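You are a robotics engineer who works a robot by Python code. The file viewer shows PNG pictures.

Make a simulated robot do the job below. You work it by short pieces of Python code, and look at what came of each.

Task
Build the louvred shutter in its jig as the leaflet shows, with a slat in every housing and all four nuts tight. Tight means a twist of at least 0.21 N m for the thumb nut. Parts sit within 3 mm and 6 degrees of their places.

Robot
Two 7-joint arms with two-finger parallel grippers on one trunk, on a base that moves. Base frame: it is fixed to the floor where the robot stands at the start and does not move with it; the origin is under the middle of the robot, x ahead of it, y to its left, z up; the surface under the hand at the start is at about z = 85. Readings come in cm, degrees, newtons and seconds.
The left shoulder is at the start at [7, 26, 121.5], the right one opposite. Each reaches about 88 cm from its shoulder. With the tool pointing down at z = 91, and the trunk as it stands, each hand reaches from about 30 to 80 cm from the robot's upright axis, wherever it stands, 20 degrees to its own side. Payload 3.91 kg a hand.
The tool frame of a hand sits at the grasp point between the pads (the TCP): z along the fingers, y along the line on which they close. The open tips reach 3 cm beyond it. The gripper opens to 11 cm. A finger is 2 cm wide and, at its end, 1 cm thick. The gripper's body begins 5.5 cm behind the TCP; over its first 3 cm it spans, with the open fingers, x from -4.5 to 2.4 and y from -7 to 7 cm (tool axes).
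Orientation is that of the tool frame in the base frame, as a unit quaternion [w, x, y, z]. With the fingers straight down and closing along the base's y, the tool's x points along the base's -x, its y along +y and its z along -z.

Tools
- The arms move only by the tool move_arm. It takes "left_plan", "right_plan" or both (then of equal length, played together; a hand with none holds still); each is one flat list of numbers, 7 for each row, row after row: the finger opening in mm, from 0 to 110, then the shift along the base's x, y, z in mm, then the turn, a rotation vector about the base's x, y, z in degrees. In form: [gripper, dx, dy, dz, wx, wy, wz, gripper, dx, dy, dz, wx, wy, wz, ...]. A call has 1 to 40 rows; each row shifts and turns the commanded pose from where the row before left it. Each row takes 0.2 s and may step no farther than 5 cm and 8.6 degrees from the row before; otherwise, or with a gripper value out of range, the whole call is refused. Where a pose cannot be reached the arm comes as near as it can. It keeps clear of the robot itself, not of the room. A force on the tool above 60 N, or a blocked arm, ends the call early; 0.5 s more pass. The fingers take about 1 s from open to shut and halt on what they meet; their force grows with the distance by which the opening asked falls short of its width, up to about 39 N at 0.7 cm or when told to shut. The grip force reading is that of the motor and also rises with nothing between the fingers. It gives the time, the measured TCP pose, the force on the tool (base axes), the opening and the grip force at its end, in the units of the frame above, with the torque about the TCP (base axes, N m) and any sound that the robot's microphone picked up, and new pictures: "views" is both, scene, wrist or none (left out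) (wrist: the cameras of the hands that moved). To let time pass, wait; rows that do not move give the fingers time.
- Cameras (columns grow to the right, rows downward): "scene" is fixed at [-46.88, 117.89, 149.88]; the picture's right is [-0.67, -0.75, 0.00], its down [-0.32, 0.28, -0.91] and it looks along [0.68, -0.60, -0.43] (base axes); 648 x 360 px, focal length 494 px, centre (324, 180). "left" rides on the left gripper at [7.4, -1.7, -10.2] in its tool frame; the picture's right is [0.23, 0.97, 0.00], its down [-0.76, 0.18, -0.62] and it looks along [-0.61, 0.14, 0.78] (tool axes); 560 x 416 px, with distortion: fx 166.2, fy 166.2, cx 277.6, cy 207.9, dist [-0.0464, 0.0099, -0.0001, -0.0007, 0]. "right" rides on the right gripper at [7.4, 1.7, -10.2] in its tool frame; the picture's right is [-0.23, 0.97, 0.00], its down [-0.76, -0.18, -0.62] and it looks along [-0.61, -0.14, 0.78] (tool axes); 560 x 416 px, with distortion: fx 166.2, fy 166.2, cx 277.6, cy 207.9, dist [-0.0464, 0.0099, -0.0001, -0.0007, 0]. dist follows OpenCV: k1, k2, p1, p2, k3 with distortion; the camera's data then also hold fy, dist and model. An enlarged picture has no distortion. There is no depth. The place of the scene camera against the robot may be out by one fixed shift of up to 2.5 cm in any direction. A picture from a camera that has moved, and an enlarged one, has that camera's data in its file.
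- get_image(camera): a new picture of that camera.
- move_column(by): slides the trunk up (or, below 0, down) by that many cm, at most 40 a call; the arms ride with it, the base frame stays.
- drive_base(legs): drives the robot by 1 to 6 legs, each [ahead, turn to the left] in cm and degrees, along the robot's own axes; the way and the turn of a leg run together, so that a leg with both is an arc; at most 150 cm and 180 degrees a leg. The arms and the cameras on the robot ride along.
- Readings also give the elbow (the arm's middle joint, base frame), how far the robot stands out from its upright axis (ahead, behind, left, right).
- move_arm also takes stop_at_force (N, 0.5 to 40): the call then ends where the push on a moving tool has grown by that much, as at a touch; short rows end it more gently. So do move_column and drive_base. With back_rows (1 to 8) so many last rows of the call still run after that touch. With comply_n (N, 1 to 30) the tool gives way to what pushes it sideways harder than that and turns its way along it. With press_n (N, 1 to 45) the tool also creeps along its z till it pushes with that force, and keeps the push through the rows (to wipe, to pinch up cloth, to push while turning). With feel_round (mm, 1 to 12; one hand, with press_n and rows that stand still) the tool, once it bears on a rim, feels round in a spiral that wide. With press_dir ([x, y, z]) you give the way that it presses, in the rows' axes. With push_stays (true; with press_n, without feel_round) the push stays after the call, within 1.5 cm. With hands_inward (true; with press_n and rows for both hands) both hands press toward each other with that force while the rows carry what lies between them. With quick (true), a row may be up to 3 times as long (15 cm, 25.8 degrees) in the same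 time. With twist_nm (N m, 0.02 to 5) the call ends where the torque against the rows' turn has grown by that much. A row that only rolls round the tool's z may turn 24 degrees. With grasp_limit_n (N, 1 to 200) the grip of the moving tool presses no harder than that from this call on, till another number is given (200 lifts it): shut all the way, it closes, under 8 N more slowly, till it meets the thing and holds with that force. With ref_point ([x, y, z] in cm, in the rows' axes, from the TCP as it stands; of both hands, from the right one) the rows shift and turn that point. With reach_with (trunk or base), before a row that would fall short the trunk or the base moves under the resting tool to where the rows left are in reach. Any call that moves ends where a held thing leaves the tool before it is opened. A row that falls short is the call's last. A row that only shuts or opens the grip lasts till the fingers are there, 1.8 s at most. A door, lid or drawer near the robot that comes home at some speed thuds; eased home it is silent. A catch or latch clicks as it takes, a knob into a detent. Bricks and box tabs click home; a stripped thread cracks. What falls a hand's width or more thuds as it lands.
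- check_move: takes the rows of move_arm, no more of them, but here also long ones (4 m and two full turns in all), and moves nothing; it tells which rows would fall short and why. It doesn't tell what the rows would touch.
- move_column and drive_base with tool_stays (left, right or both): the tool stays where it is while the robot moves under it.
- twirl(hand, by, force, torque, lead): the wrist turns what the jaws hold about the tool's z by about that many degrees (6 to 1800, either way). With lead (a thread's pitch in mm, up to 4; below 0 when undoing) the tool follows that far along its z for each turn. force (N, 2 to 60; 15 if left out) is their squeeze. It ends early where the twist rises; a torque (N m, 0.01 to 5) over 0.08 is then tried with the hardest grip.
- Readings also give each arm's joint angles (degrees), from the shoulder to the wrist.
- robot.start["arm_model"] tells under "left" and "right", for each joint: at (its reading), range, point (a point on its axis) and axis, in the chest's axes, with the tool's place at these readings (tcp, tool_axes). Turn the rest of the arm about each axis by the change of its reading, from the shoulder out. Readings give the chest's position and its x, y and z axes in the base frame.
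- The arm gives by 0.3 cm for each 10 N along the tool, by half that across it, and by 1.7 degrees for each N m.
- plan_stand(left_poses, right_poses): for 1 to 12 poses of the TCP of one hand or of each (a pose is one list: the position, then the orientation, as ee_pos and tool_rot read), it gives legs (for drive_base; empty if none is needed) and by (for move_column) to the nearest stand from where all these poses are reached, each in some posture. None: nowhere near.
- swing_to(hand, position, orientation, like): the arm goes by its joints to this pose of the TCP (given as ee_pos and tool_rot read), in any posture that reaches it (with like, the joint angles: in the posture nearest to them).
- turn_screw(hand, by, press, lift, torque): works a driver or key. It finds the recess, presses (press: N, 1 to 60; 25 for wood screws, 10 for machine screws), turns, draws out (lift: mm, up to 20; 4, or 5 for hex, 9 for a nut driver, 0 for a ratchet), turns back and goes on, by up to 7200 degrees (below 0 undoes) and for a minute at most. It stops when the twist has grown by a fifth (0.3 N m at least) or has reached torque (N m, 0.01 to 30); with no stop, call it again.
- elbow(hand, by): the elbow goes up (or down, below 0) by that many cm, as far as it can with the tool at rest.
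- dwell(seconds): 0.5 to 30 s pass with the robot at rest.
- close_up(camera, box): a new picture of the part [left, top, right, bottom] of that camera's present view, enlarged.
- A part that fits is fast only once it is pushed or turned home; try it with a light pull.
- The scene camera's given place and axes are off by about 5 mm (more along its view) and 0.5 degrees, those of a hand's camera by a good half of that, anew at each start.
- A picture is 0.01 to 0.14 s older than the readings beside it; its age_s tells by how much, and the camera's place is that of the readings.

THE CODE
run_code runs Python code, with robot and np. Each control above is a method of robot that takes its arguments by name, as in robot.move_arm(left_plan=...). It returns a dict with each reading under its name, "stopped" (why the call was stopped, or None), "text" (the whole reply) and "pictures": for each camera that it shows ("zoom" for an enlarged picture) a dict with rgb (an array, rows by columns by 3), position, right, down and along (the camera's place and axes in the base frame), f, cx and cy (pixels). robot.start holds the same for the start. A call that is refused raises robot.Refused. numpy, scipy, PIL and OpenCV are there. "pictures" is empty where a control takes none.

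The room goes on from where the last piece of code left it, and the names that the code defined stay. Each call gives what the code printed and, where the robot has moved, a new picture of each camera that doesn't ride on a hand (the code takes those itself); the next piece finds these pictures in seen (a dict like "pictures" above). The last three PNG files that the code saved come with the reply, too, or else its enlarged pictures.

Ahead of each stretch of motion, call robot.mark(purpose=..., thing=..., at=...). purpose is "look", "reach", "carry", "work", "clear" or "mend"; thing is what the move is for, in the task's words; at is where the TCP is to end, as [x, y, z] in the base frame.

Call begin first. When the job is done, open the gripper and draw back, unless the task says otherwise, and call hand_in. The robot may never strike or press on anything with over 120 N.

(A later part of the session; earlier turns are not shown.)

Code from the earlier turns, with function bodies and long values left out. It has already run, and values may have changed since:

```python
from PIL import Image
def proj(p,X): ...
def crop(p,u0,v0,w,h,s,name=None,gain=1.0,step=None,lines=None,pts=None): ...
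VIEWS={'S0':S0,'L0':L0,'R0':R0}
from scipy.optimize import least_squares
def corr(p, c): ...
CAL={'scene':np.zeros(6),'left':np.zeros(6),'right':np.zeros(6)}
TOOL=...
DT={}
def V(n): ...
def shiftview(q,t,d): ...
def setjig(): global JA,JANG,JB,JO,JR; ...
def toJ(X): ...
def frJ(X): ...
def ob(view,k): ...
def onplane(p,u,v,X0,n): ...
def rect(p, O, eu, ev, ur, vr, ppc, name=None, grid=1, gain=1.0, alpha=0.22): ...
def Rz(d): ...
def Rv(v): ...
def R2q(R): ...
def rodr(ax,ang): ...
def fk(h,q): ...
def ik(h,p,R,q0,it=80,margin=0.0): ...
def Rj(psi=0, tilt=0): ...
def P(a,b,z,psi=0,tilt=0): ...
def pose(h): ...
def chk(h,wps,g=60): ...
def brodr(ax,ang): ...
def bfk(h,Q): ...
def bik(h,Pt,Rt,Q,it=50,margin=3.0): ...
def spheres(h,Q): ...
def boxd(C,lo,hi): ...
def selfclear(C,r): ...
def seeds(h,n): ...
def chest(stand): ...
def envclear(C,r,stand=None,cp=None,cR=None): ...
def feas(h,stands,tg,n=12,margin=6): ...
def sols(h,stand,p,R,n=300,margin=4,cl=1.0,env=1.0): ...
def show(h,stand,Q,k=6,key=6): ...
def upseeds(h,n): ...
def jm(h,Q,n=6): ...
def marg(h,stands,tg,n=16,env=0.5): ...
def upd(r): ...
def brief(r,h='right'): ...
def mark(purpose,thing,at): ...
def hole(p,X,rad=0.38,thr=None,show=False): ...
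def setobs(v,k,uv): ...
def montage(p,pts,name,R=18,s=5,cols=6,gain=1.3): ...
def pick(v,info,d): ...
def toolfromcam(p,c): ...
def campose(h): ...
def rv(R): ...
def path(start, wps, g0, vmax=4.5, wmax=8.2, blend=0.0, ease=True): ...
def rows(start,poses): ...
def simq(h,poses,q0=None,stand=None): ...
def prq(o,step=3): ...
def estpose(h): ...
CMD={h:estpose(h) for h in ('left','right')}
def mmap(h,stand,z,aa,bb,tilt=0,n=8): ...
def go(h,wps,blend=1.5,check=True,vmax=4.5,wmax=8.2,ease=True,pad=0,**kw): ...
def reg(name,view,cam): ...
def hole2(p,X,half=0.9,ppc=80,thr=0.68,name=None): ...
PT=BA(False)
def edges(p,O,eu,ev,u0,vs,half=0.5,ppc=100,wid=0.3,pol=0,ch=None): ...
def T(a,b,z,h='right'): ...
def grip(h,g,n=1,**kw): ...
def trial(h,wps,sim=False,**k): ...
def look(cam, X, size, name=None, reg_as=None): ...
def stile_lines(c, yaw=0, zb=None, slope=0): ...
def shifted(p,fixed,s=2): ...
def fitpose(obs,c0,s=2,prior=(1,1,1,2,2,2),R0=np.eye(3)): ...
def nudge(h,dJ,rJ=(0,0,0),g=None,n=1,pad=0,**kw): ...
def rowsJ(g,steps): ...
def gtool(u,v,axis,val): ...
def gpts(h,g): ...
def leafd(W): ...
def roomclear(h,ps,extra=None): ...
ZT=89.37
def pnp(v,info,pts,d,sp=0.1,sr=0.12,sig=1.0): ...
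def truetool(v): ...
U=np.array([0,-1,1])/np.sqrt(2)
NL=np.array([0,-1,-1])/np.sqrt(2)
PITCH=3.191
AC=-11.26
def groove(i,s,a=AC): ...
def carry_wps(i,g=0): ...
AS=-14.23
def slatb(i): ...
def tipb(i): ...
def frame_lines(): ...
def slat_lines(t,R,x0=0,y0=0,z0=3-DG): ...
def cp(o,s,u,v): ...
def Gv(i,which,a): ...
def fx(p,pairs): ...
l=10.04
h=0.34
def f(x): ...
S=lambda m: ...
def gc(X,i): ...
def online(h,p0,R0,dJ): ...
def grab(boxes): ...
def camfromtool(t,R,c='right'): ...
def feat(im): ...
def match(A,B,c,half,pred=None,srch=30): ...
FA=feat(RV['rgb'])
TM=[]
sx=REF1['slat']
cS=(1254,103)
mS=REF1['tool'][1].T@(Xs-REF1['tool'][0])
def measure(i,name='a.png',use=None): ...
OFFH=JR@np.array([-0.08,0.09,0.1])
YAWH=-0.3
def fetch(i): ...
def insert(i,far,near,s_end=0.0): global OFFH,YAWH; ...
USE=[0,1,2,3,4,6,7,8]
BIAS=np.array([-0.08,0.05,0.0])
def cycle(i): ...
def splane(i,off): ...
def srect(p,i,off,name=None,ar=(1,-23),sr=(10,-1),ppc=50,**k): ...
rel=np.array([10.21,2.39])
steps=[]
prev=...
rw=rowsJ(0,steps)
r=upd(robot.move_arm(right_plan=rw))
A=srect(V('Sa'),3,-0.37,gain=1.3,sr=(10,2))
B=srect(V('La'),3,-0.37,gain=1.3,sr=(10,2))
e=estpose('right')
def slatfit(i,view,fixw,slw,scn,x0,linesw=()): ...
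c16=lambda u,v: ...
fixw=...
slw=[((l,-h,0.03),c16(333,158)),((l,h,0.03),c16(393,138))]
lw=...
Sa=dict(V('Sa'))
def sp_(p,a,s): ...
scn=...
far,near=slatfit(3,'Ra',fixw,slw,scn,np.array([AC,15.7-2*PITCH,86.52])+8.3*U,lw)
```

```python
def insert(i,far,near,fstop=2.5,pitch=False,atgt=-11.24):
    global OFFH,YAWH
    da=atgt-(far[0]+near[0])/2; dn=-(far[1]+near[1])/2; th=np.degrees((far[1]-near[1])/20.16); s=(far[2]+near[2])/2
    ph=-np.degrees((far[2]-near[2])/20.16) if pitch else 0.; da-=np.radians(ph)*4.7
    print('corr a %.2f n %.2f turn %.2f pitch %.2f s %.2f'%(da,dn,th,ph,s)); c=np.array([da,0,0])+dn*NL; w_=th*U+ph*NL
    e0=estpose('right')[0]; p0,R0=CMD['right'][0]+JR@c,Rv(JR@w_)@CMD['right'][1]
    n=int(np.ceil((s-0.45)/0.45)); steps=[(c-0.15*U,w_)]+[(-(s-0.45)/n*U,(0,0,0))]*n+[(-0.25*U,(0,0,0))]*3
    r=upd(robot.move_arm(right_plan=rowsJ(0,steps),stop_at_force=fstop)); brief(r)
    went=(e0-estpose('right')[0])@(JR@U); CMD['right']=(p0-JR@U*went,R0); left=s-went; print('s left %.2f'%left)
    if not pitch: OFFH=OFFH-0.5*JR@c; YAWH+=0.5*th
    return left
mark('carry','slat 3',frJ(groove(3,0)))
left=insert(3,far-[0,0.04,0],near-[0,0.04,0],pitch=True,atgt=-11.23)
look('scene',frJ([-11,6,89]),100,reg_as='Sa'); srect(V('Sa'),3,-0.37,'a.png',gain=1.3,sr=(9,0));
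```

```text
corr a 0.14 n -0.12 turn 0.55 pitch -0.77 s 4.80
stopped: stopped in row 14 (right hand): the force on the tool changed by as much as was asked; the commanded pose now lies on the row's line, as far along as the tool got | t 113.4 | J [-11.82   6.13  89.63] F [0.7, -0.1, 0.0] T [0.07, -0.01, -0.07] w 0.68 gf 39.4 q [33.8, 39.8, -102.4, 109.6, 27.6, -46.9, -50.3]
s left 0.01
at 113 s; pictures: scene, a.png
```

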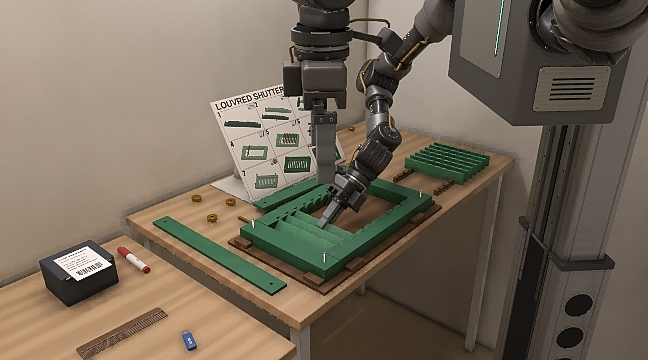

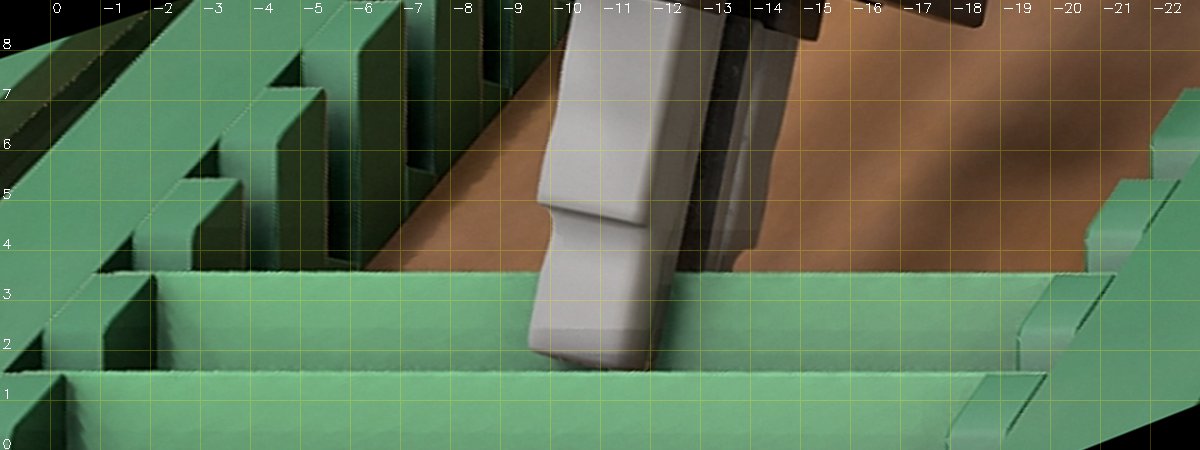

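```python
def measure(i,name='a.png',use=None):
    v=grab([[215,0,335,89],[290,185,380,252]]); FB=feat(v['rgb']); t0,R0=estpose('right'); t0=t0+JR@BIAS; obs=[];sc=[]
    for k,(c,half,X) in enumerate(TM):
        if use is not None and k not in use: continue
        X2=X-JB*PITCH*(i-1); uv,s=match(FA,FB,c,half,proj(camfromtool(t0,R0),X2)[0],srch=22); sc.append(round(s,2))
        if s>0.6: obs.append((X2,uv))
    def f(x):
        q=camfromtool(t0+x[:3],Rv(x[3:])@R0); return np.concatenate([(proj(q,X)[0]-uv)/0.8 for X,uv in obs]+[x/[.1,.1,.1,.15,.15,.15]])
    o=least_squares(f,np.zeros(6),loss='soft_l1'); t,R=t0+o.x[:3],Rv(o.x[3:])@R0; q=camfromtool(t,R)
    uv,s=match(FA,FB,cS,(52,30),srch=35)
    look('scene',frJ(groove(i,1.5)),100,reg_as='Sa'); Sa=V('Sa'); tc=gc(toJ(t),i); n_=tc[1]+0.05; dz=0
    av=np.array([-4,-6,-8,-14.5,-16,-18,-20]); O=splane(i,-0.37+n_)
    st_=edges(Sa,O,JR@U,JA,tc[2]-1.25,av,half=0.7,wid=0.8,ch=(0,1,0),pol=-1); stop=np.median(st_[3:])-0.03
    an=np.median(edges(Sa,O,JA,JR@U,-21.35,[stop-0.7,stop-1.5,stop-2.5],half=0.35,wid=0.6,ch=(0,1,0),pol=1))
    dz=(gc(toJ(t+R@(sx[:3]+[-6,0,0])),i)[2]-stop)
    dm=R.T@(onplane(q,*uv,t+R[:,2]*(sx[2]+dz),R[:,2])-t)-mS
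    S=lambda m,k: gc(toJ(t+R@(sx[:3]+[dm[0],dm[1]*k,dz]+Rv(sx[3:])@np.array(m))),i)
    far,near=S((10.08,0,3.5),1),S((-10.08,0,3.5),0)
    print('scores',sc,'slat',round(s,2),'res',np.abs(o.fun[:-6]).max().round(1),'dtool',(o.x[:3]@JR).round(2),(o.x[3:]@JR).round(2),'slat shift',dm[:2].round(2),'dz %.2f'%dz,'top',st_.round(2),'near end (scene) %.2f'%an)
    print(' far',far.round(2),'near',near.round(2),'true-cmd',((t-CMD['right'][0])@JR).round(2))
    sh=dict(v,**{k:q[k] for k in('position','right','down','along')})
    if name:
        A=crop(sh,1130,0,620,300,1.5,gain=1.3,pts=[X for X,uv in obs]); B=rect(Sa,O,JA,JR@U,(0.3,-22.95),(9.5,3),40,gain=1.3); Image.fromarray(np.vstack([A,B[:,:930]])).save(name)
    return far,near,dict(an=an,dz=dz,dm=dm,res=np.abs(o.fun[:-6]).max(),s=s,n=len(obs),top=st_)
OFFP=JR@np.array([-0.02,0.08,-0.03]); OFFH=JR@np.array([-0.1,0.08,0.0]); YAWH=-0.3
def fetch(i):
    b=slatb(i); P_=lambda a,b_,z: frJ([a,b_,z])-OFFP; u=JR@U
    mark('clear','slat %d'%(i-1),CMD['right'][0]+3.6*u); grip('right',19)
    p0=(estpose('right')[0]*2+CMD['right'][0])/3; R0=CMD['right'][1]; print(' cmd drift',((p0-CMD['right'][0])@JR).round(2)); CMD['right']=(p0,R0)
    mark('reach','slat %d'%i,frJ([AS,b,90.35]))
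    b0=toJ(p0)[1]-2.5; bm=b0-0.4*(b0-b-3)
    w=[(p0+3.8*u,R0,19,2.2),(P_(-11.8,bm,94.2),Rj(-180,27),20),(P_(AS,b+2.0,93.7),Rj(-180,0),20),(P_(AS,b,93.0),Rj(-180),20,1.5),(P_(AS+0.03,b,90.35),Rj(-180),20,1.5)]
    r=go('right',w,blend=0.35,vmax=4.5)
    if r is None or r['stopped']: return False
    r=grip('right',0)
    if not 0.55<r['right_gripper_width']<0.85: return False
    mark('carry','slat %d'%i,frJ(groove(i,0)))
    h=groove(i,5.0); Rh=Rv(JR@(YAWH*U))@Rj(-180,45); H_=lambda a,b_,z: frJ([a,b_,z])-OFFH
    w=[(P_(AS,b,92.8),Rj(-180),0,1.8),(P_(AC-0.4,min(b+5,-26.5),94.9),Rj(-180,min(22,45*5/(h[1]-b))),0)]
    bt=max(h[1]-6,-22) if h[1]>-14 else h[1]-2.5
    w+=[(H_(AC,bt,94.9),Rh,0),(H_(*h),Rh,0,2.8)]
    r=go('right',w,blend=0.7,vmax=4.2)
    return r is not None and not r['stopped']
if fetch(4): far,near,info=measure(4,use=USE)
```

```text
stopped: None | t 113.9 | J [-11.81   6.16  89.54] F [0.1, 0.0, -0.7] T [-0.01, -0.01, -0.03] w 1.87 gf 0.1 q [33.6, 39.7, -102.4, 109.7, 28.0, -46.9, -50.5]
 cmd drift [-0.09 -0.04 -0.17]
stopped: None | t 117.5 | J [-13.97 -41.84  90.27] F [-1.2, 1.1, -0.8] T [-0.02, -0.03, 0.02] w 1.97 gf 0.0 q [22.9, 84.4, -120.0, 123.9, 9.1, -38.8, -48.2]
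right joints allow a turn about the tool's z of: [220.0, -120.0]
stopped: None | t 118.3 | J [-14.   -41.79  90.27] F [-1.0, 1.8, -0.7] T [0.0, 0.01, -0.04] w 0.69 gf 38.6 q [22.9, 84.4, -120.1, 123.9, 9.1, -38.7, -48.3]
stopped: None | t 121.6 | J [-11.14  -1.13  93.49] F [-0.2, 0.7, -0.8] T [-0.01, -0.01, 0.01] w 0.69 gf 39.2 q [37.4, 55.2, -103.6, 120.2, 14.1, -34.2, -41.0]
right joints allow a turn about the tool's z of: [210.0, -130.0]
scores [0.99, 0.95, 0.92, 0.91, 0.86, 0.98, 0.92, 0.96] slat 0.99 res 1.9 dtool [ 0.07 -0.07  0.03] [-0.04 -0.02  0.06] slat shift [-0.19 -0.02] dz 0.06 top [8.77 8.93 8.78 8.77 8.77 8.77 8.77] near end (scene) -21.24
 far [-1.17  0.19  5.25] near [-21.33   0.18   5.24] true-cmd [ 0.01 -0.13  0.02]
at 122 s; pictures: scene, a.png
```

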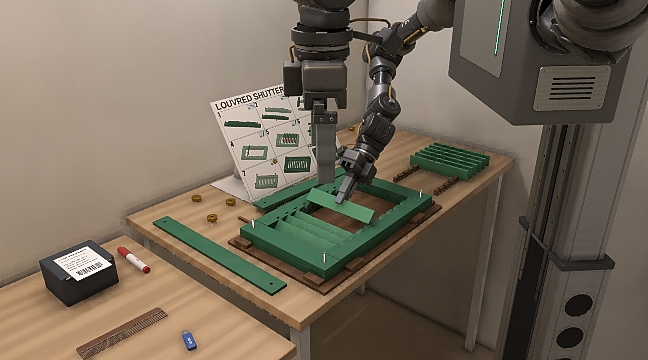

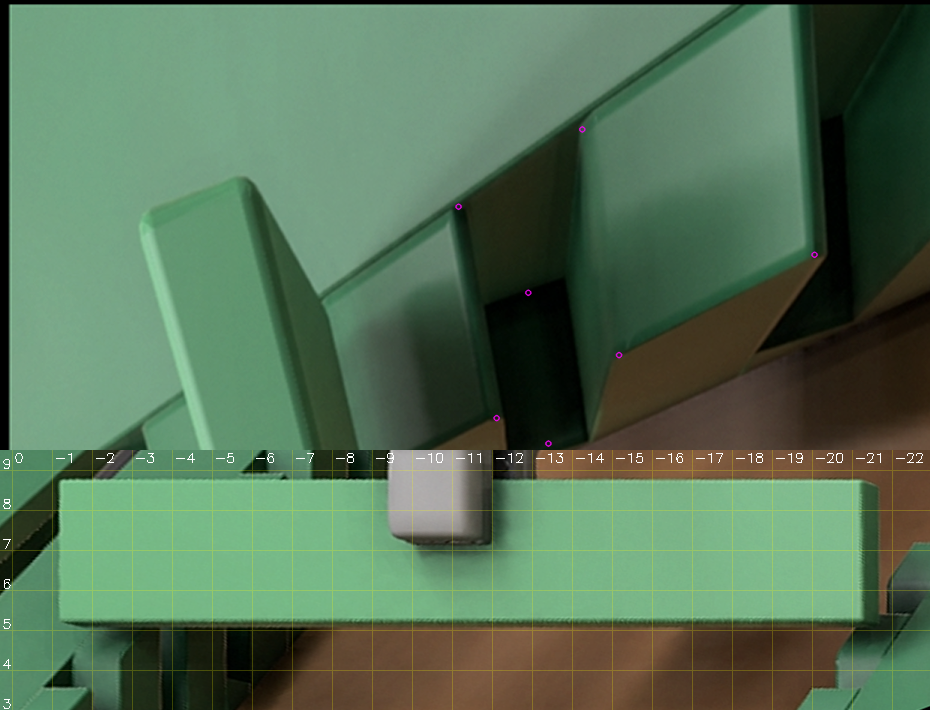

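```python
def put(i,far,near,info):
    if info['n']<4 or info['s']<0.85 or abs(info['dz'])>0.5 or abs(far[0]+1.19)>0.45 or abs(far[1])>0.45 or abs(near[1])>0.45 or abs(far[2]-5)>0.6 or abs(info['an']-0.08-near[0])>0.13: print('odd measure, not moved'); return False
    left=insert(i,far-[0,0.03,0],near-[0,0.05,0]); return abs(left)<0.3
def cycle(i):
    if not fetch(i): print('fetch failed',i); return False
    return put(i,*measure(i,use=USE))
ok=put(4,far,near,info)
if ok: ok=cycle(5)
print(ok)
look('scene',frJ([-11,2,89]),130,reg_as='Sa'); crop(V('Sa'),0,0,648,360,1.5,'c.png',gain=1.3);
```

```text
corr a 0.01 n -0.15 turn 0.10 pitch 0.00 s 5.25
stopped: stopped in row 15 (right hand): the force on the tool changed by as much as was asked; the commanded pose now lies on the row's line, as far along as the tool got | t 125.1 | J [-11.18   2.72  89.94] F [-0.5, 0.3, 0.0] T [0.02, -0.02, -0.01] w 0.69 gf 39.2 q [37.1, 48.0, -102.3, 111.1, 12.1, -32.5, -38.4]
s left 0.08
stopped: None | t 125.6 | J [-11.04   2.88  89.9 ] F [-0.5, 0.7, 0.6] T [0.01, 0.0, 0.01] w 1.9 gf 0.0 q [37.2, 48.0, -102.2, 110.9, 12.0, -32.3, -38.2]
 cmd drift [ 0.06  0.01 -0.03]
stopped: None | t 129.2 | J [-14.26 -45.03  90.29] F [-1.1, -0.5, -0.4] T [0.0, -0.01, -0.02] w 1.97 gf 0.1 q [17.5, 86.1, -119.5, 121.1, 14.7, -33.8, -51.6]
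right joints allow a turn about the tool's z of: [220.0, -120.0]
stopped: None | t 129.8 | J [-14.09 -44.81  90.53] F [-0.1, 1.3, 0.1] T [0.04, 0.02, 0.0] w 0.66 gf 39.5 q [17.5, 86.1, -119.5, 121.1, 14.7, -33.7, -51.6]
stopped: None | t 133.1 | J [-11.21  -4.2   93.76] F [-0.9, -0.7, 0.7] T [-0.03, 0.0, -0.02] w 0.66 gf 39.1 q [35.2, 59.0, -105.4, 122.1, 18.0, -31.8, -44.7]
right joints allow a turn about the tool's z of: [220.0, -130.0]
scores [0.98, 0.96, 0.96, 0.91, 0.89, 0.98, 0.89, 0.94] slat 0.98 res 2.4 dtool [ 0.01 -0.09 -0.06] [-0.05  0.04  0.09] slat shift [-0.13 -0.02] dz 0.17 top [8.74 8.82 8.75 8.75 8.75 8.75 8.75] near end (scene) -21.29
 far [-1.25  0.14  5.21] near [-21.41   0.15   5.23] true-cmd [-0.13 -0.21  0.07]
corr a 0.09 n -0.10 turn 0.03 pitch 0.00 s 5.22
stopped: stopped in row 5 (right hand): the force on the tool changed by as much as was asked; the commanded pose now lies on the row's line, as far along as the tool got | t 134.6 | J [-10.89  -3.41  92.92] F [-0.7, -0.2, -0.1] T [0.01, 0.03, 0.04] w 0.66 gf 38.9 q [35.7, 57.6, -104.8, 120.5, 16.8, -31.7, -43.5]
s left 4.09
False
at 135 s; pictures: scene, a.png, c.png
```

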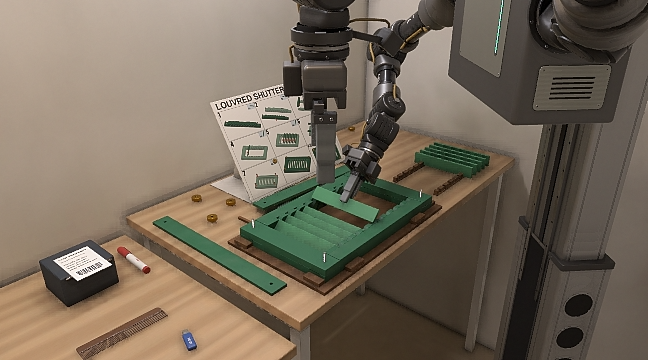

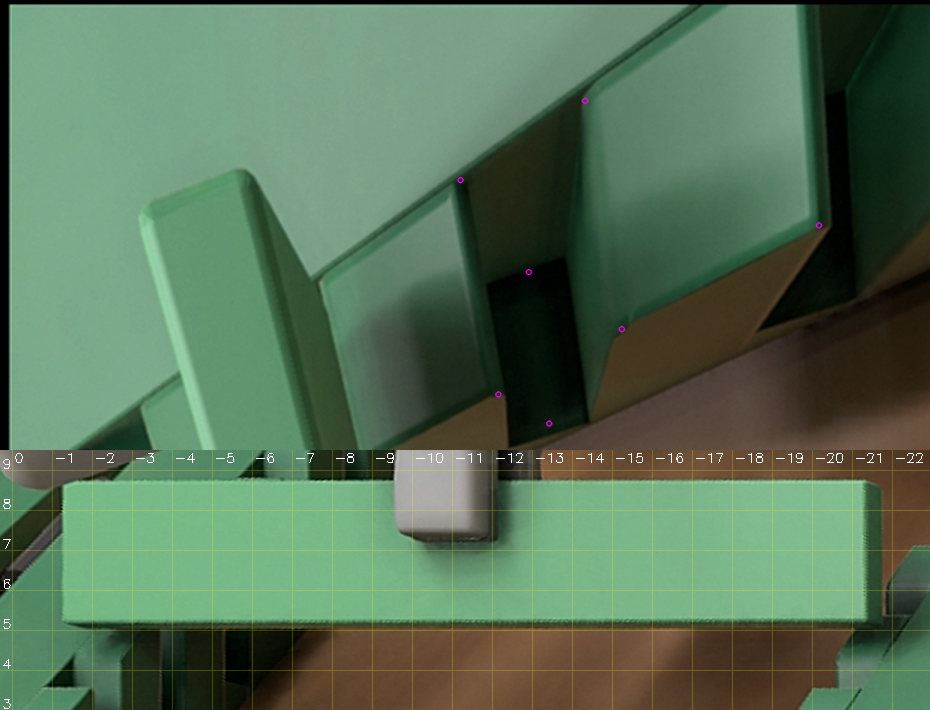

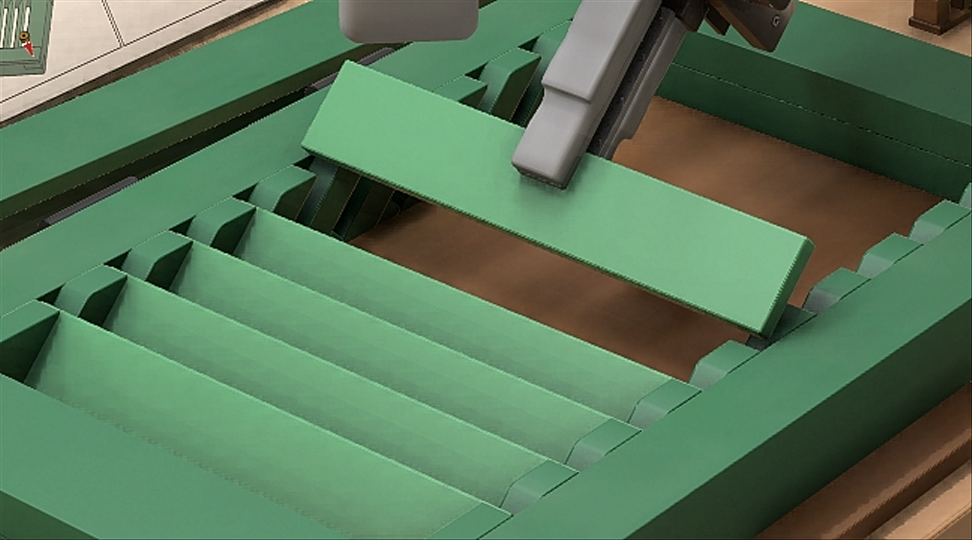

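```python
far,near,info=measure(5,use=USE,name='b.png')
look('scene',frJ([-11,-1,90]),100,reg_as='Sa'); srect(V('Sa'),5,-0.37,'a.png',gain=1.3,sr=(9,2))
```

```text
scores [0.99, 0.97, 0.97, 0.89, 0.82, 0.98, 0.8, 0.65] slat 0.99 res 19.1 dtool [-0.   -0.2   0.12] [ 0.02 -0.11  0.39] slat shift [-0.06 -0.09] dz 0.37 top [7.79 7.77 7.75 7.68 7.66 7.64 7.62] near end (scene) -21.04
 far [-0.92 -0.21  4.07] near [-21.08  -0.04   4.14] true-cmd [ 0.06 -0.27  0.31]
at 135 s; pictures: b.png, a.png
```

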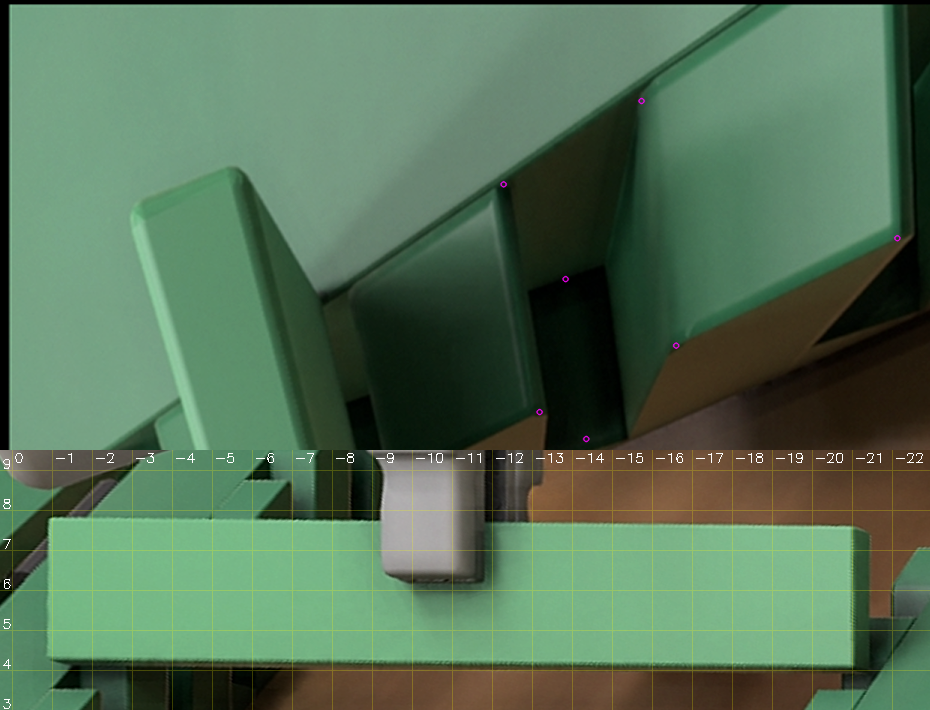

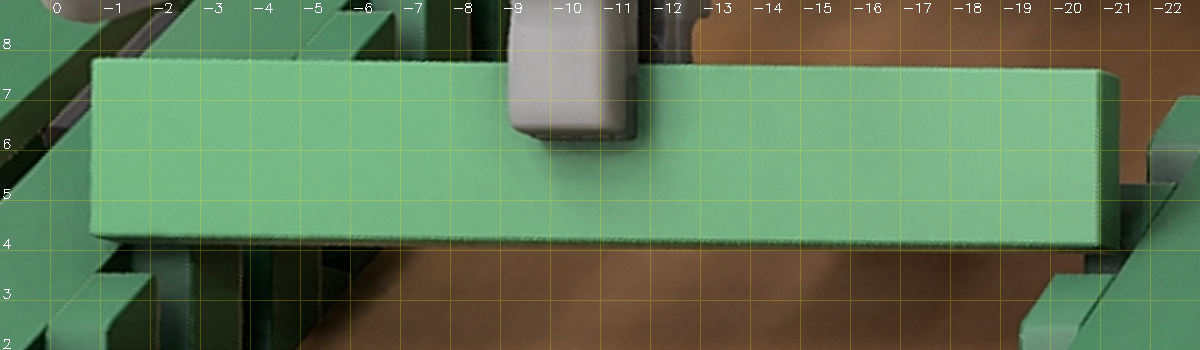

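```python
mark('mend','slat 5',frJ(groove(5,4.4)))
r=nudge('right',np.array([-0.19,0,0])+0.14*NL+0.45*U,-0.4*U-0.6*NL,n=2)
far,near,info=measure(5,use=USE,name='b.png')
```

```text
stopped: None | t 135.4 | J [-11.11  -3.76  93.28] F [0.9, 0.2, -1.0] T [-0.03, 0.03, 0.01] w 0.66 gf 39.4 q [35.4, 58.3, -104.9, 120.9, 16.8, -30.9, -43.1]
scores [0.99, 0.95, 0.84, 0.85, 0.93, 0.98, 0.89, 0.89] slat 0.98 res 0.8 dtool [ 0.06 -0.1  -0.06] [-0.14  0.05  0.05] slat shift [-0.1  -0.06] dz 0.22 top [8.13 8.8  8.14 8.15 8.15 8.15 8.16] near end (scene) -21.14
 far [-1.18  0.12  4.43] near [-21.34  -0.05   4.68] true-cmd [ 0.07 -0.18  0.18]
at 135 s; pictures: scene, b.png
```

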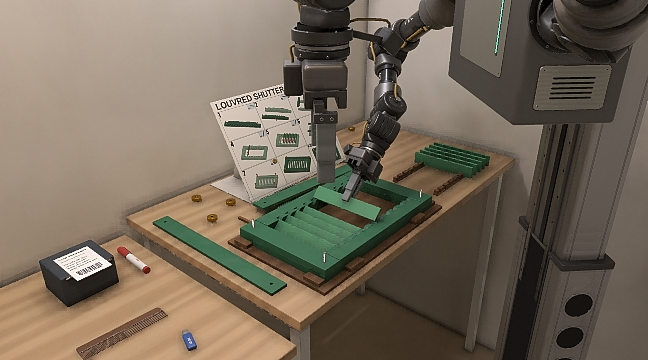

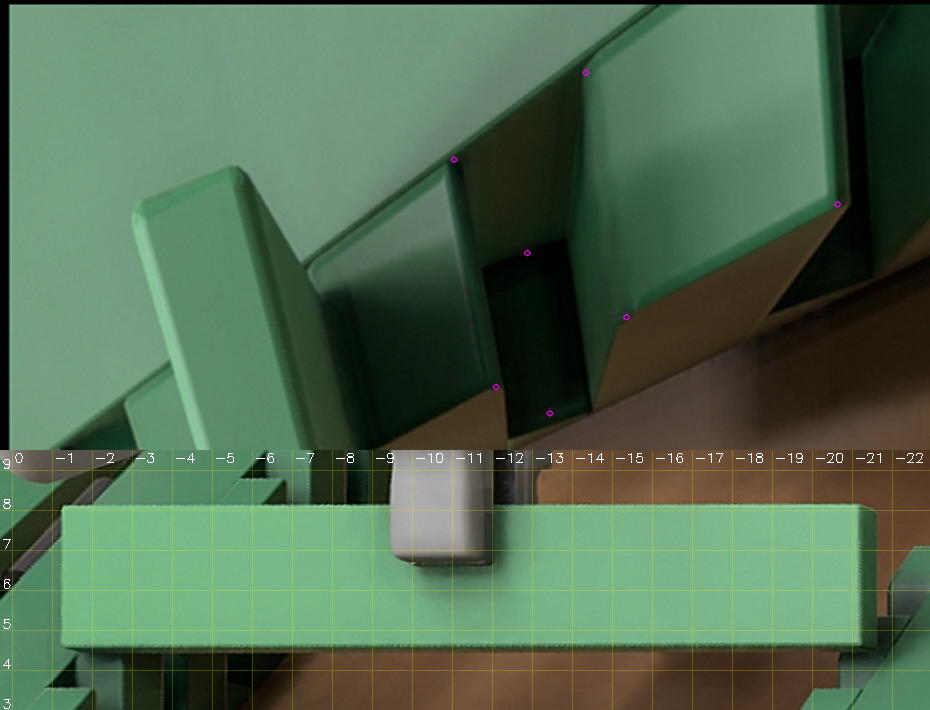

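```python
mark('carry','slat 5',frJ(groove(5,0)))
keep=(OFFH.copy(),YAWH)
left=insert(5,np.array([-1.13,0.10-0.03,4.62]),np.array([-21.28,-0.03-0.05,4.62]))
OFFH,YAWH=keep
look('scene',frJ([-11,-1,89]),100,reg_as='Sa'); srect(V('Sa'),5,-0.37,'a.png',gain=1.3,sr=(9,0));
```

```text
corr a -0.04 n 0.00 turn 0.43 pitch 0.00 s 4.62
stopped: stopped in row 14 (right hand): the force on the tool changed by as much as was asked; the commanded pose now lies on the row's line, as far along as the tool got | t 138.8 | J [-11.28  -0.53  89.94] F [0.5, 0.7, 0.0] T [0.04, -0.07, 0.02] w 0.66 gf 39.1 q [35.0, 52.0, -103.6, 113.0, 15.5, -29.5, -41.5]
s left -0.03
at 139 s; pictures: scene, a.png
```

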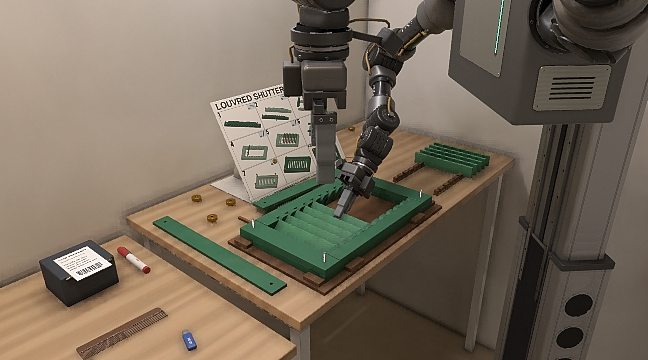

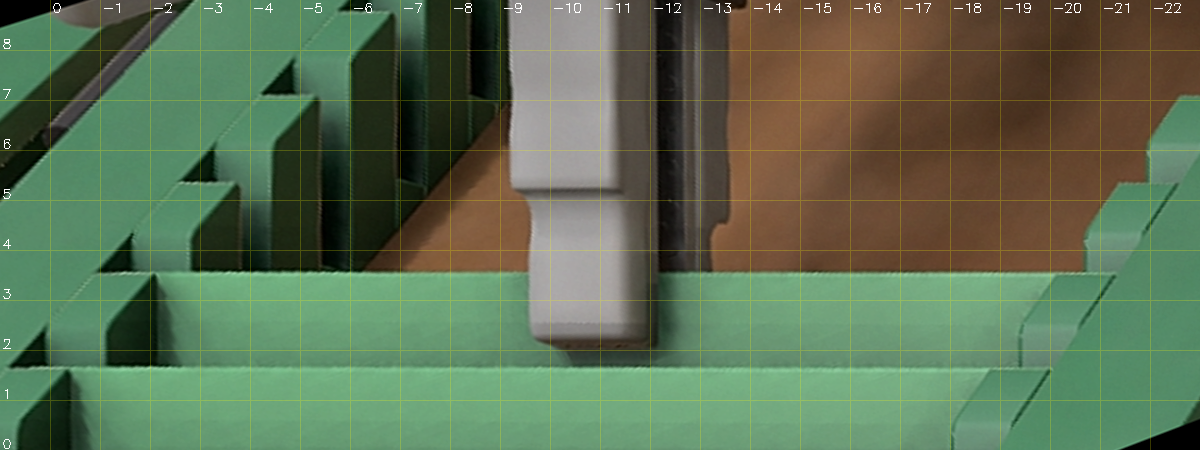

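```python
OFFP=JR@np.array([0.05,-0.03,0.0]); OFFH=JR@np.array([0.0,-0.02,0.05]); YAWH=-0.2; BIAS=np.array([-0.04,-0.02,0.0])
def fetch(i,zp=90.35):
    b=slatb(i); P_=lambda a,b_,z: frJ([a,b_,z])-OFFP; u=JR@U
    mark('clear','slat %d'%(i-1),CMD['right'][0]+3.6*u); grip('right',19)
    p0=(estpose('right')[0]*2+CMD['right'][0])/3; R0=CMD['right'][1]; print(' cmd drift',((p0-CMD['right'][0])@JR).round(2)); CMD['right']=(p0,R0)
    mark('reach','slat %d'%i,frJ([AS,b,zp]))
    b0=toJ(p0)[1]-2.5; bm=b0-0.4*(b0-b-3)
    w=[(p0+3.8*u,R0,19,2.2),(P_(-11.8,bm,94.2),Rj(-180,27),20),(P_(AS,b+2.0,93.7),Rj(-180,0),20),(P_(AS,b,93.0),Rj(-180),20,1.5),(P_(AS+0.03,b,zp),Rj(-180),20,1.5)]
    r=go('right',w,blend=0.35,vmax=4.5)
    if r is None or r['stopped']: return False
    r=grip('right',0)
    if not 0.55<r['right_gripper_width']<0.85: return False
    mark('carry','slat %d'%i,frJ(groove(i,0)))
    e=zp-90.35; h=groove(i,5.0+e); h2=groove(i,7.0+e); Rh=Rv(JR@(YAWH*U))@Rj(-180,45); H_=lambda a,b_,z: frJ([a,b_,z])-OFFH
    w=[(P_(AS,b,zp+2.45),Rj(-180),0,1.8),(P_(AC-0.4,min(b+7,-26.5),94.9+e),Rj(-180,min(22,45*7/(h[1]-b))),0),(H_(AC,h2[1]-3,95.2+e),Rh,0),(H_(*h2),Rh,0,2.5),(H_(*h),Rh,0,0.9)]
    r=go('right',w,blend=0.6,vmax=4.2)
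    return r is not None and not r['stopped']
ok=cycle(6); print(ok)
look('scene',frJ([-11,-4,89]),130,reg_as='Sa'); crop(V('Sa'),0,0,648,360,1.5,'c.png',gain=1.3);
```

```text
stopped: None | t 139.6 | J [-11.26  -0.56  89.99] F [0.0, -0.7, 0.3] T [0.0, 0.01, 0.0] w 1.91 gf 0.0 q [34.8, 51.9, -103.6, 113.0, 15.7, -29.4, -41.6]
 cmd drift [-0.01 -0.15  0.15]
stopped: None | t 143.2 | J [-14.18 -47.89  90.56] F [0.1, 0.0, 0.1] T [-0.03, 0.01, 0.03] w 2.0 gf 0.2 q [11.8, 86.9, -118.2, 118.1, 19.3, -29.8, -53.6]
right joints allow a turn about the tool's z of: [220.0, -120.0]
stopped: None | t 144.0 | J [-14.19 -47.9   90.54] F [0.2, -0.5, 0.4] T [0.02, -0.01, 0.01] w 0.69 gf 39.0 q [11.8, 86.9, -118.2, 118.0, 19.2, -29.9, -53.6]
stopped: None | t 147.4 | J [-11.06  -7.24  93.46] F [0.0, -0.4, 0.0] T [-0.04, -0.01, 0.05] w 0.68 gf 39.1 q [32.8, 62.7, -106.5, 123.3, 21.1, -28.4, -47.7]
right joints allow a turn about the tool's z of: [220.0, -120.0]
scores [0.99, 0.98, 0.95, 0.92, 0.94, 0.98, 0.96, 0.95] slat 0.98 res 1.4 dtool [-0.01 -0.02  0.  ] [0.04 0.03 0.18] slat shift [-0.   -0.02] dz 0.20 top [8.44 8.7  8.46 8.49 8.49 8.5  8.51] near end (scene) -21.06
 far [-1.    0.05  4.93] near [-21.16   0.03   4.98] true-cmd [ 0.12 -0.03  0.06]
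corr a -0.16 n -0.00 turn 0.12 pitch 0.00 s 4.96
stopped: stopped in row 15 (right hand): the force on the tool changed by as much as was asked; the commanded pose now lies on the row's line, as far along as the tool got | t 150.8 | J [-11.18  -3.83  90.06] F [1.2, 0.5, -1.9] T [-0.02, -0.13, 0.0] w 0.69 gf 38.9 q [33.2, 55.2, -106.2, 115.3, 20.5, -28.6, -45.1]
s left 0.05
True
at 151 s; pictures: scene, a.png, c.png
```

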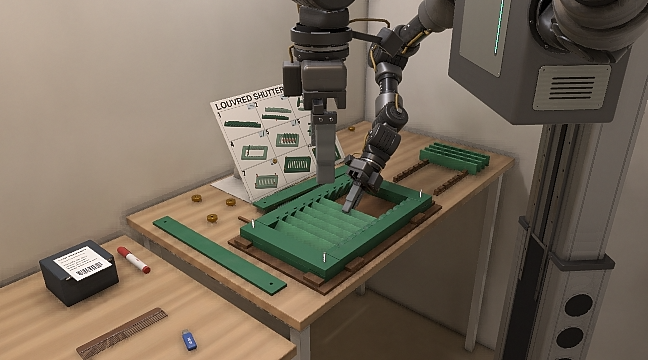

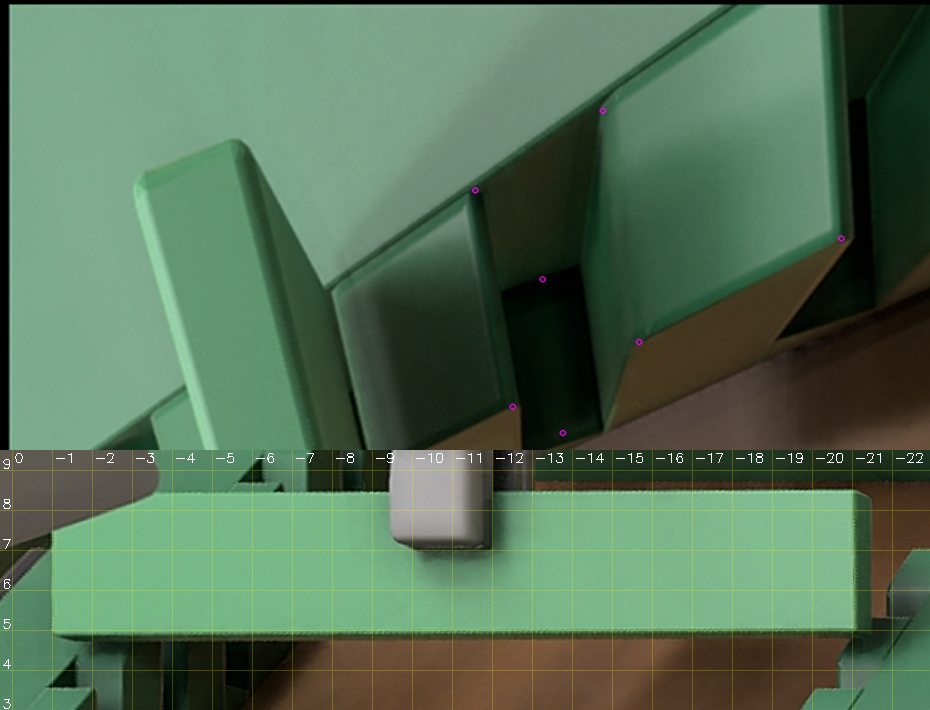

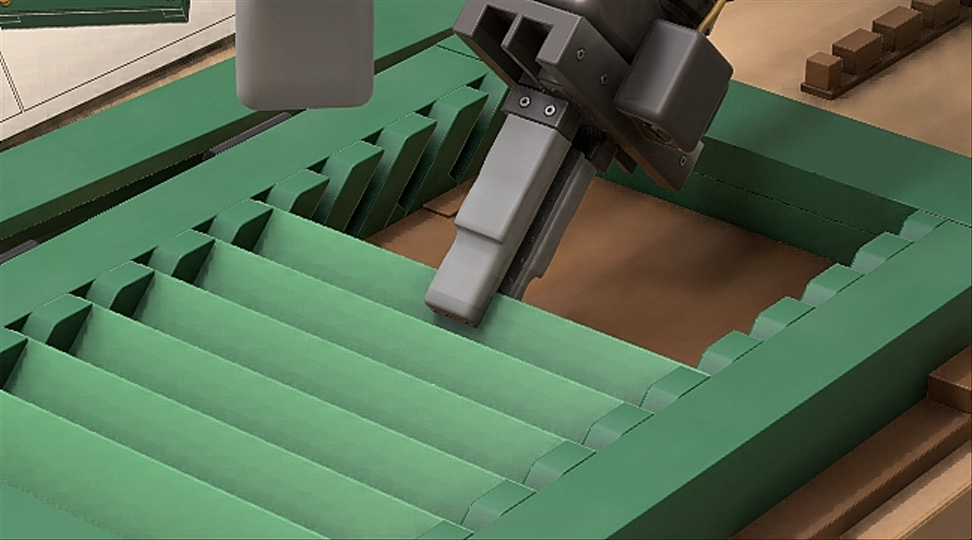

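```python
OFFH=OFFH+JR@np.array([0.02,0,0])
ok=cycle(7); print(ok)
look('scene',frJ([-11,-7,89]),130,reg_as='Sa'); crop(V('Sa'),0,0,648,360,1.5,'c.png',gain=1.3);
```

```text
stopped: None | t 151.5 | J [-11.48  -3.72  89.98] F [-0.3, 0.4, 0.4] T [0.03, 0.03, -0.03] w 1.89 gf 0.0 q [33.1, 55.1, -106.2, 115.3, 20.5, -28.7, -45.1]
 cmd drift [-0.06  0.03  0.02]
stopped: None | t 155.4 | J [-14.12 -51.28  90.4 ] F [0.3, -0.1, 0.7] T [-0.05, 0.02, -0.02] w 1.96 gf 0.0 q [10.2, 87.3, -121.0, 113.7, 23.2, -24.4, -53.9]
right joints allow a turn about the tool's z of: [220.0, -110.0]
stopped: None | t 155.9 | J [-14.11 -51.25  90.39] F [-0.5, 0.6, 0.8] T [0.01, 0.02, 0.05] w 0.69 gf 39.0 q [10.2, 87.3, -121.0, 113.7, 23.1, -24.4, -53.9]
stopped: None | t 159.4 | J [-11.32 -10.49  93.5 ] F [-0.1, -0.3, -0.3] T [-0.01, 0.03, 0.01] w 0.68 gf 39.0 q [26.7, 66.7, -103.5, 124.1, 22.6, -24.7, -51.2]
right joints allow a turn about the tool's z of: [220.0, -120.0]
scores [0.99, 0.96, 0.92, 0.92, 0.92, 0.98, 0.96, 0.93] slat 0.97 res 1.4 dtool [ 0.07 -0.02  0.06] [-0.04 -0.    0.02] slat shift [-0.12 -0.02] dz 0.12 top [8.68 8.69 8.69 8.7  8.71 8.71 8.71] near end (scene) -21.44
 far [-1.34  0.1   5.1 ] near [-21.5    0.12   5.21] true-cmd [ 0.01 -0.15  0.1 ]
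corr a 0.18 n -0.07 turn 0.00 pitch 0.00 s 5.15
stopped: stopped in row 15 (right hand): the force on the tool changed by as much as was asked; the commanded pose now lies on the row's line, as far along as the tool got | t 162.9 | J [-11.02  -6.85  89.96] F [0.4, 1.0, -1.2] T [-0.02, 0.01, -0.01] w 0.69 gf 38.9 q [27.7, 59.5, -101.8, 116.4, 20.0, -25.1, -47.9]
s left 0.09
True
at 163 s; pictures: scene, a.png, c.png
```

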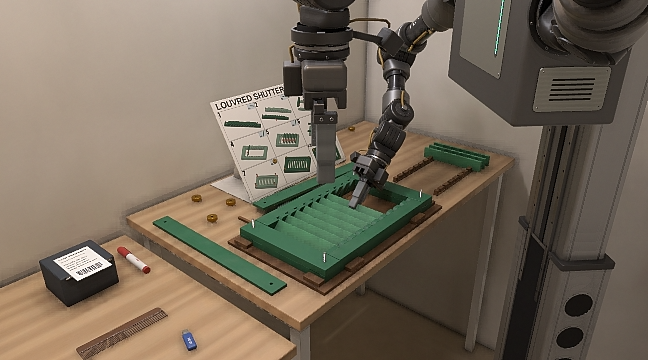

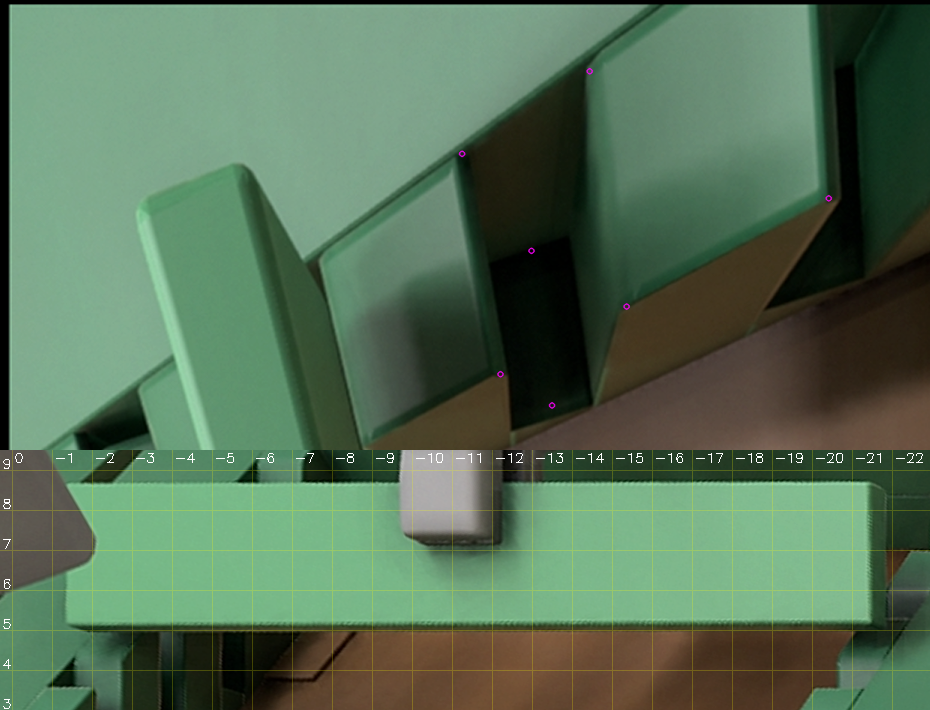

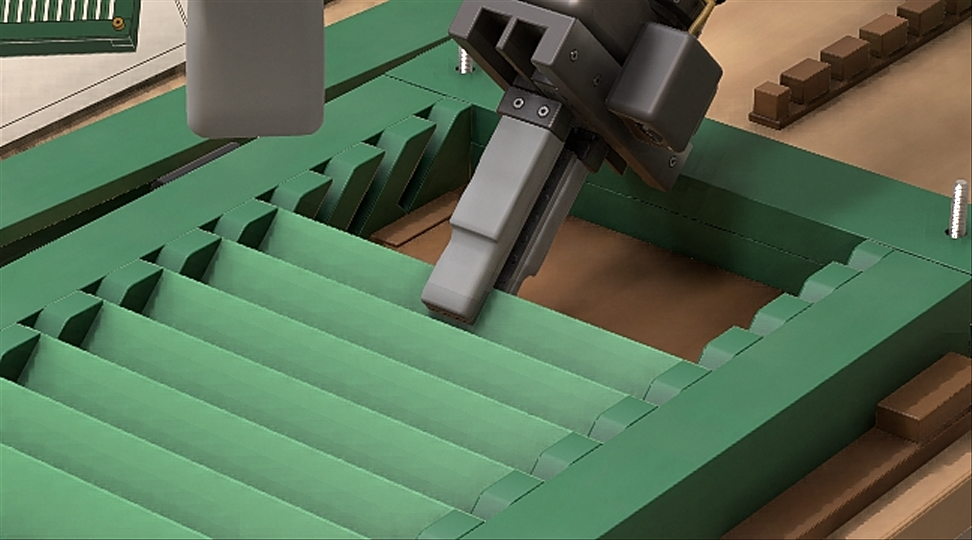

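```python
OFFH=OFFH+JR@np.array([0.03,0,0])
ok=fetch(8,zp=90.48)
if ok: ok=put(8,*measure(8,use=USE))
print(ok)
look('scene',frJ([-11,-11,89]),130,reg_as='Sa'); crop(V('Sa'),0,0,648,360,1.5,'c.png',gain=1.3);
```

```text
stopped: None | t 163.4 | J [-11.02  -6.84  89.94] F [-0.2, 0.5, 0.3] T [0.04, 0.03, 0.01] w 1.85 gf 0.0 q [27.7, 59.5, -101.8, 116.4, 20.0, -25.1, -47.9]
 cmd drift [ 0.06 -0.05  0.04]
stopped: None | t 167.0 | J [-14.26 -54.03  90.44] F [0.0, 0.9, -0.8] T [-0.01, 0.02, 0.02] w 1.98 gf 0.1 q [2.4, 87.5, -117.5, 110.2, 27.0, -20.5, -54.0]
right joints allow a turn about the tool's z of: [220.0, -120.0]
stopped: None | t 167.7 | J [-14.25 -54.04  90.44] F [0.0, 0.4, 0.2] T [-0.03, 0.05, -0.01] w 0.7 gf 38.6 q [2.4, 87.6, -117.4, 110.2, 26.9, -20.5, -54.0]
stopped: None | t 171.0 | J [-11.15 -13.72  93.66] F [0.5, 0.3, -1.1] T [-0.01, -0.03, -0.01] w 0.7 gf 39.2 q [23.5, 70.4, -103.9, 124.4, 25.2, -20.3, -53.5]
right joints allow a turn about the tool's z of: [220.0, -120.0]
scores [0.99, 0.96, 0.97, 0.92, 0.94, 0.97, 0.95, 0.9] slat 0.97 res 1.8 dtool [ 0.01 -0.01  0.02] [ 0.06 -0.06  0.14] slat shift [ 0.02 -0.02] dz 0.08 top [8.8  8.8  8.81 8.81 8.82 8.82 8.82] near end (scene) -21.17
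 far [-1.08 -0.    5.24] near [-21.24   0.03   5.31] true-cmd [ 0.06 -0.09  0.1 ]
corr a -0.08 n 0.02 turn -0.04 pitch 0.00 s 5.28
stopped: stopped in row 15 (right hand): the force on the tool changed by as much as was asked; the commanded pose now lies on the row's line, as far along as the tool got | t 174.5 | J [-11.23 -10.14  90.14] F [-0.5, 0.0, -0.3] T [0.0, 0.0, -0.01] w 0.7 gf 38.6 q [25.8, 62.6, -104.4, 117.1, 24.1, -21.7, -50.4]
s left 0.22
True
at 174 s; pictures: scene, a.png, c.png
```

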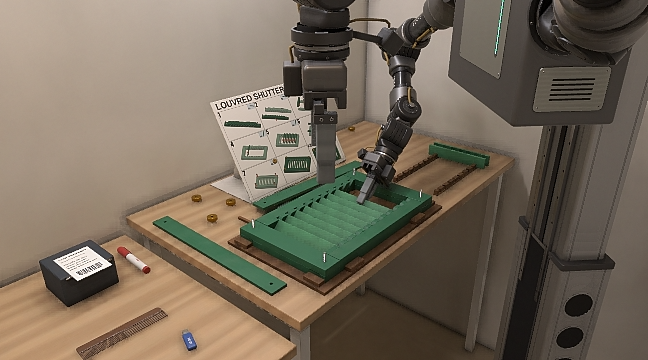

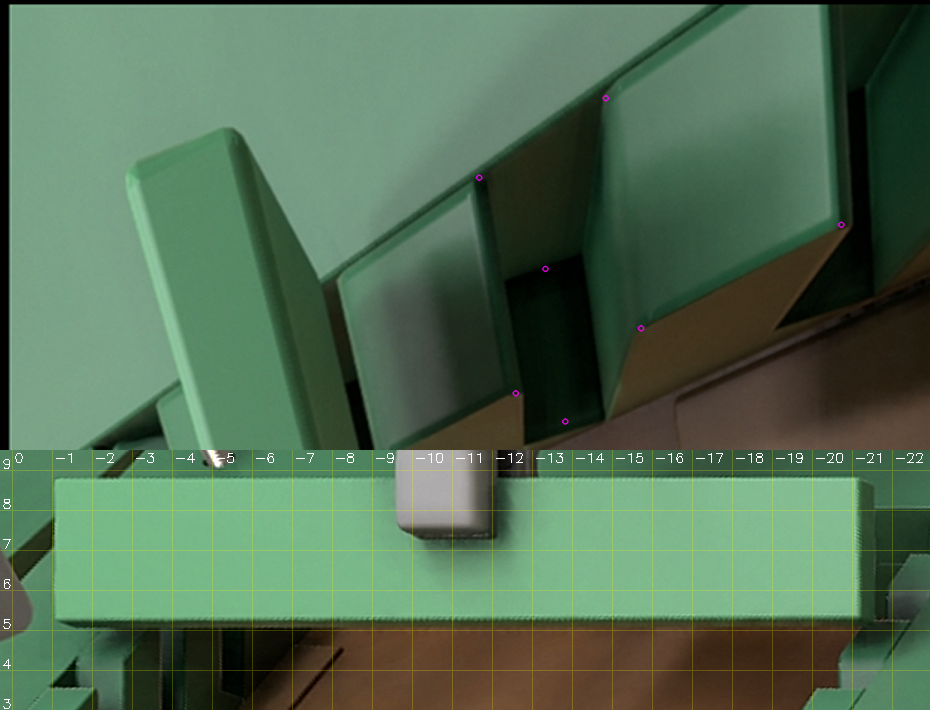

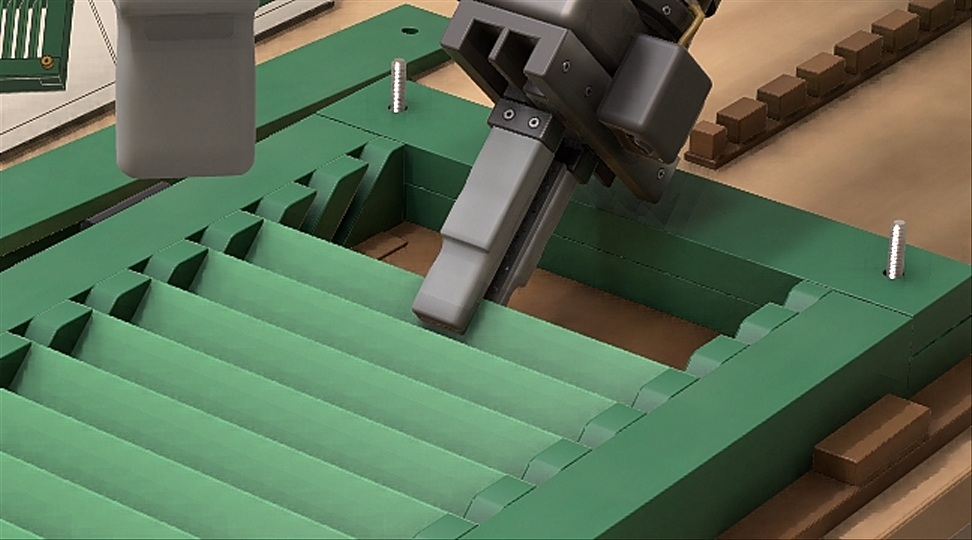

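```python
def depth(i):
    look('scene',frJ(groove(i,-3)),100,reg_as='Sa'); return edges(V('Sa'),splane(i,-0.37),JR@U,JA,3.6,[-3.5,-6,-15,-19],half=0.45,wid=0.8,ch=(0,1,0),pol=-1)
d8=depth(8); print(d8.round(2))
if abs(np.median(d8)-3.56)<0.15:
    ok=fetch(9,zp=90.48)
    if ok: far,near,info=measure(9,use=[0,1,2,3,6,7])
```

```text
[3.59 3.58 3.57 3.57]
stopped: None | t 175.0 | J [-11.2  -10.12  90.13] F [0.8, -0.8, 0.5] T [-0.02, -0.03, -0.04] w 1.85 gf 0.0 q [25.8, 62.6, -104.4, 117.1, 24.2, -21.7, -50.5]
 cmd drift [0.11 0.01 0.08]
stopped: None | t 178.7 | J [-14.13 -57.07  90.32] F [-1.2, 0.8, 0.3] T [0.0, 0.01, -0.03] w 1.99 gf 0.0 q [1.0, 86.9, -120.2, 105.2, 30.3, -16.0, -52.6]
right joints allow a turn about the tool's z of: [220.0, -120.0]
stopped: None | t 179.5 | J [-14.21 -57.09  90.42] F [-0.2, -0.2, -0.6] T [-0.01, 0.0, 0.02] w 0.68 gf 39.2 q [1.0, 87.1, -120.2, 105.4, 30.3, -16.0, -52.8]
stopped: None | t 182.9 | J [-11.05 -16.69  93.49] F [0.5, -1.0, -0.3] T [-0.02, -0.03, -0.02] w 0.68 gf 39.0 q [19.3, 73.3, -103.2, 123.7, 27.2, -16.1, -55.3]
right joints allow a turn about the tool's z of: [220.0, -110.0]
scores [0.97, 0.96, 0.95, 0.95, 0.96, 0.92] slat 0.95 res 1.9 dtool [-0.08 -0.01 -0.01] [ 0.02 -0.02  0.08] slat shift [-0.04 -0.04] dz 0.54 top [8.11 8.1  8.11 8.1  8.11 8.11 8.1 ] near end (scene) -21.31
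 far [-1.19  0.    4.49] near [-21.35   0.06   4.6 ] true-cmd [ 0.06  0.11 -0.08]
at 183 s; pictures: scene, a.png
```

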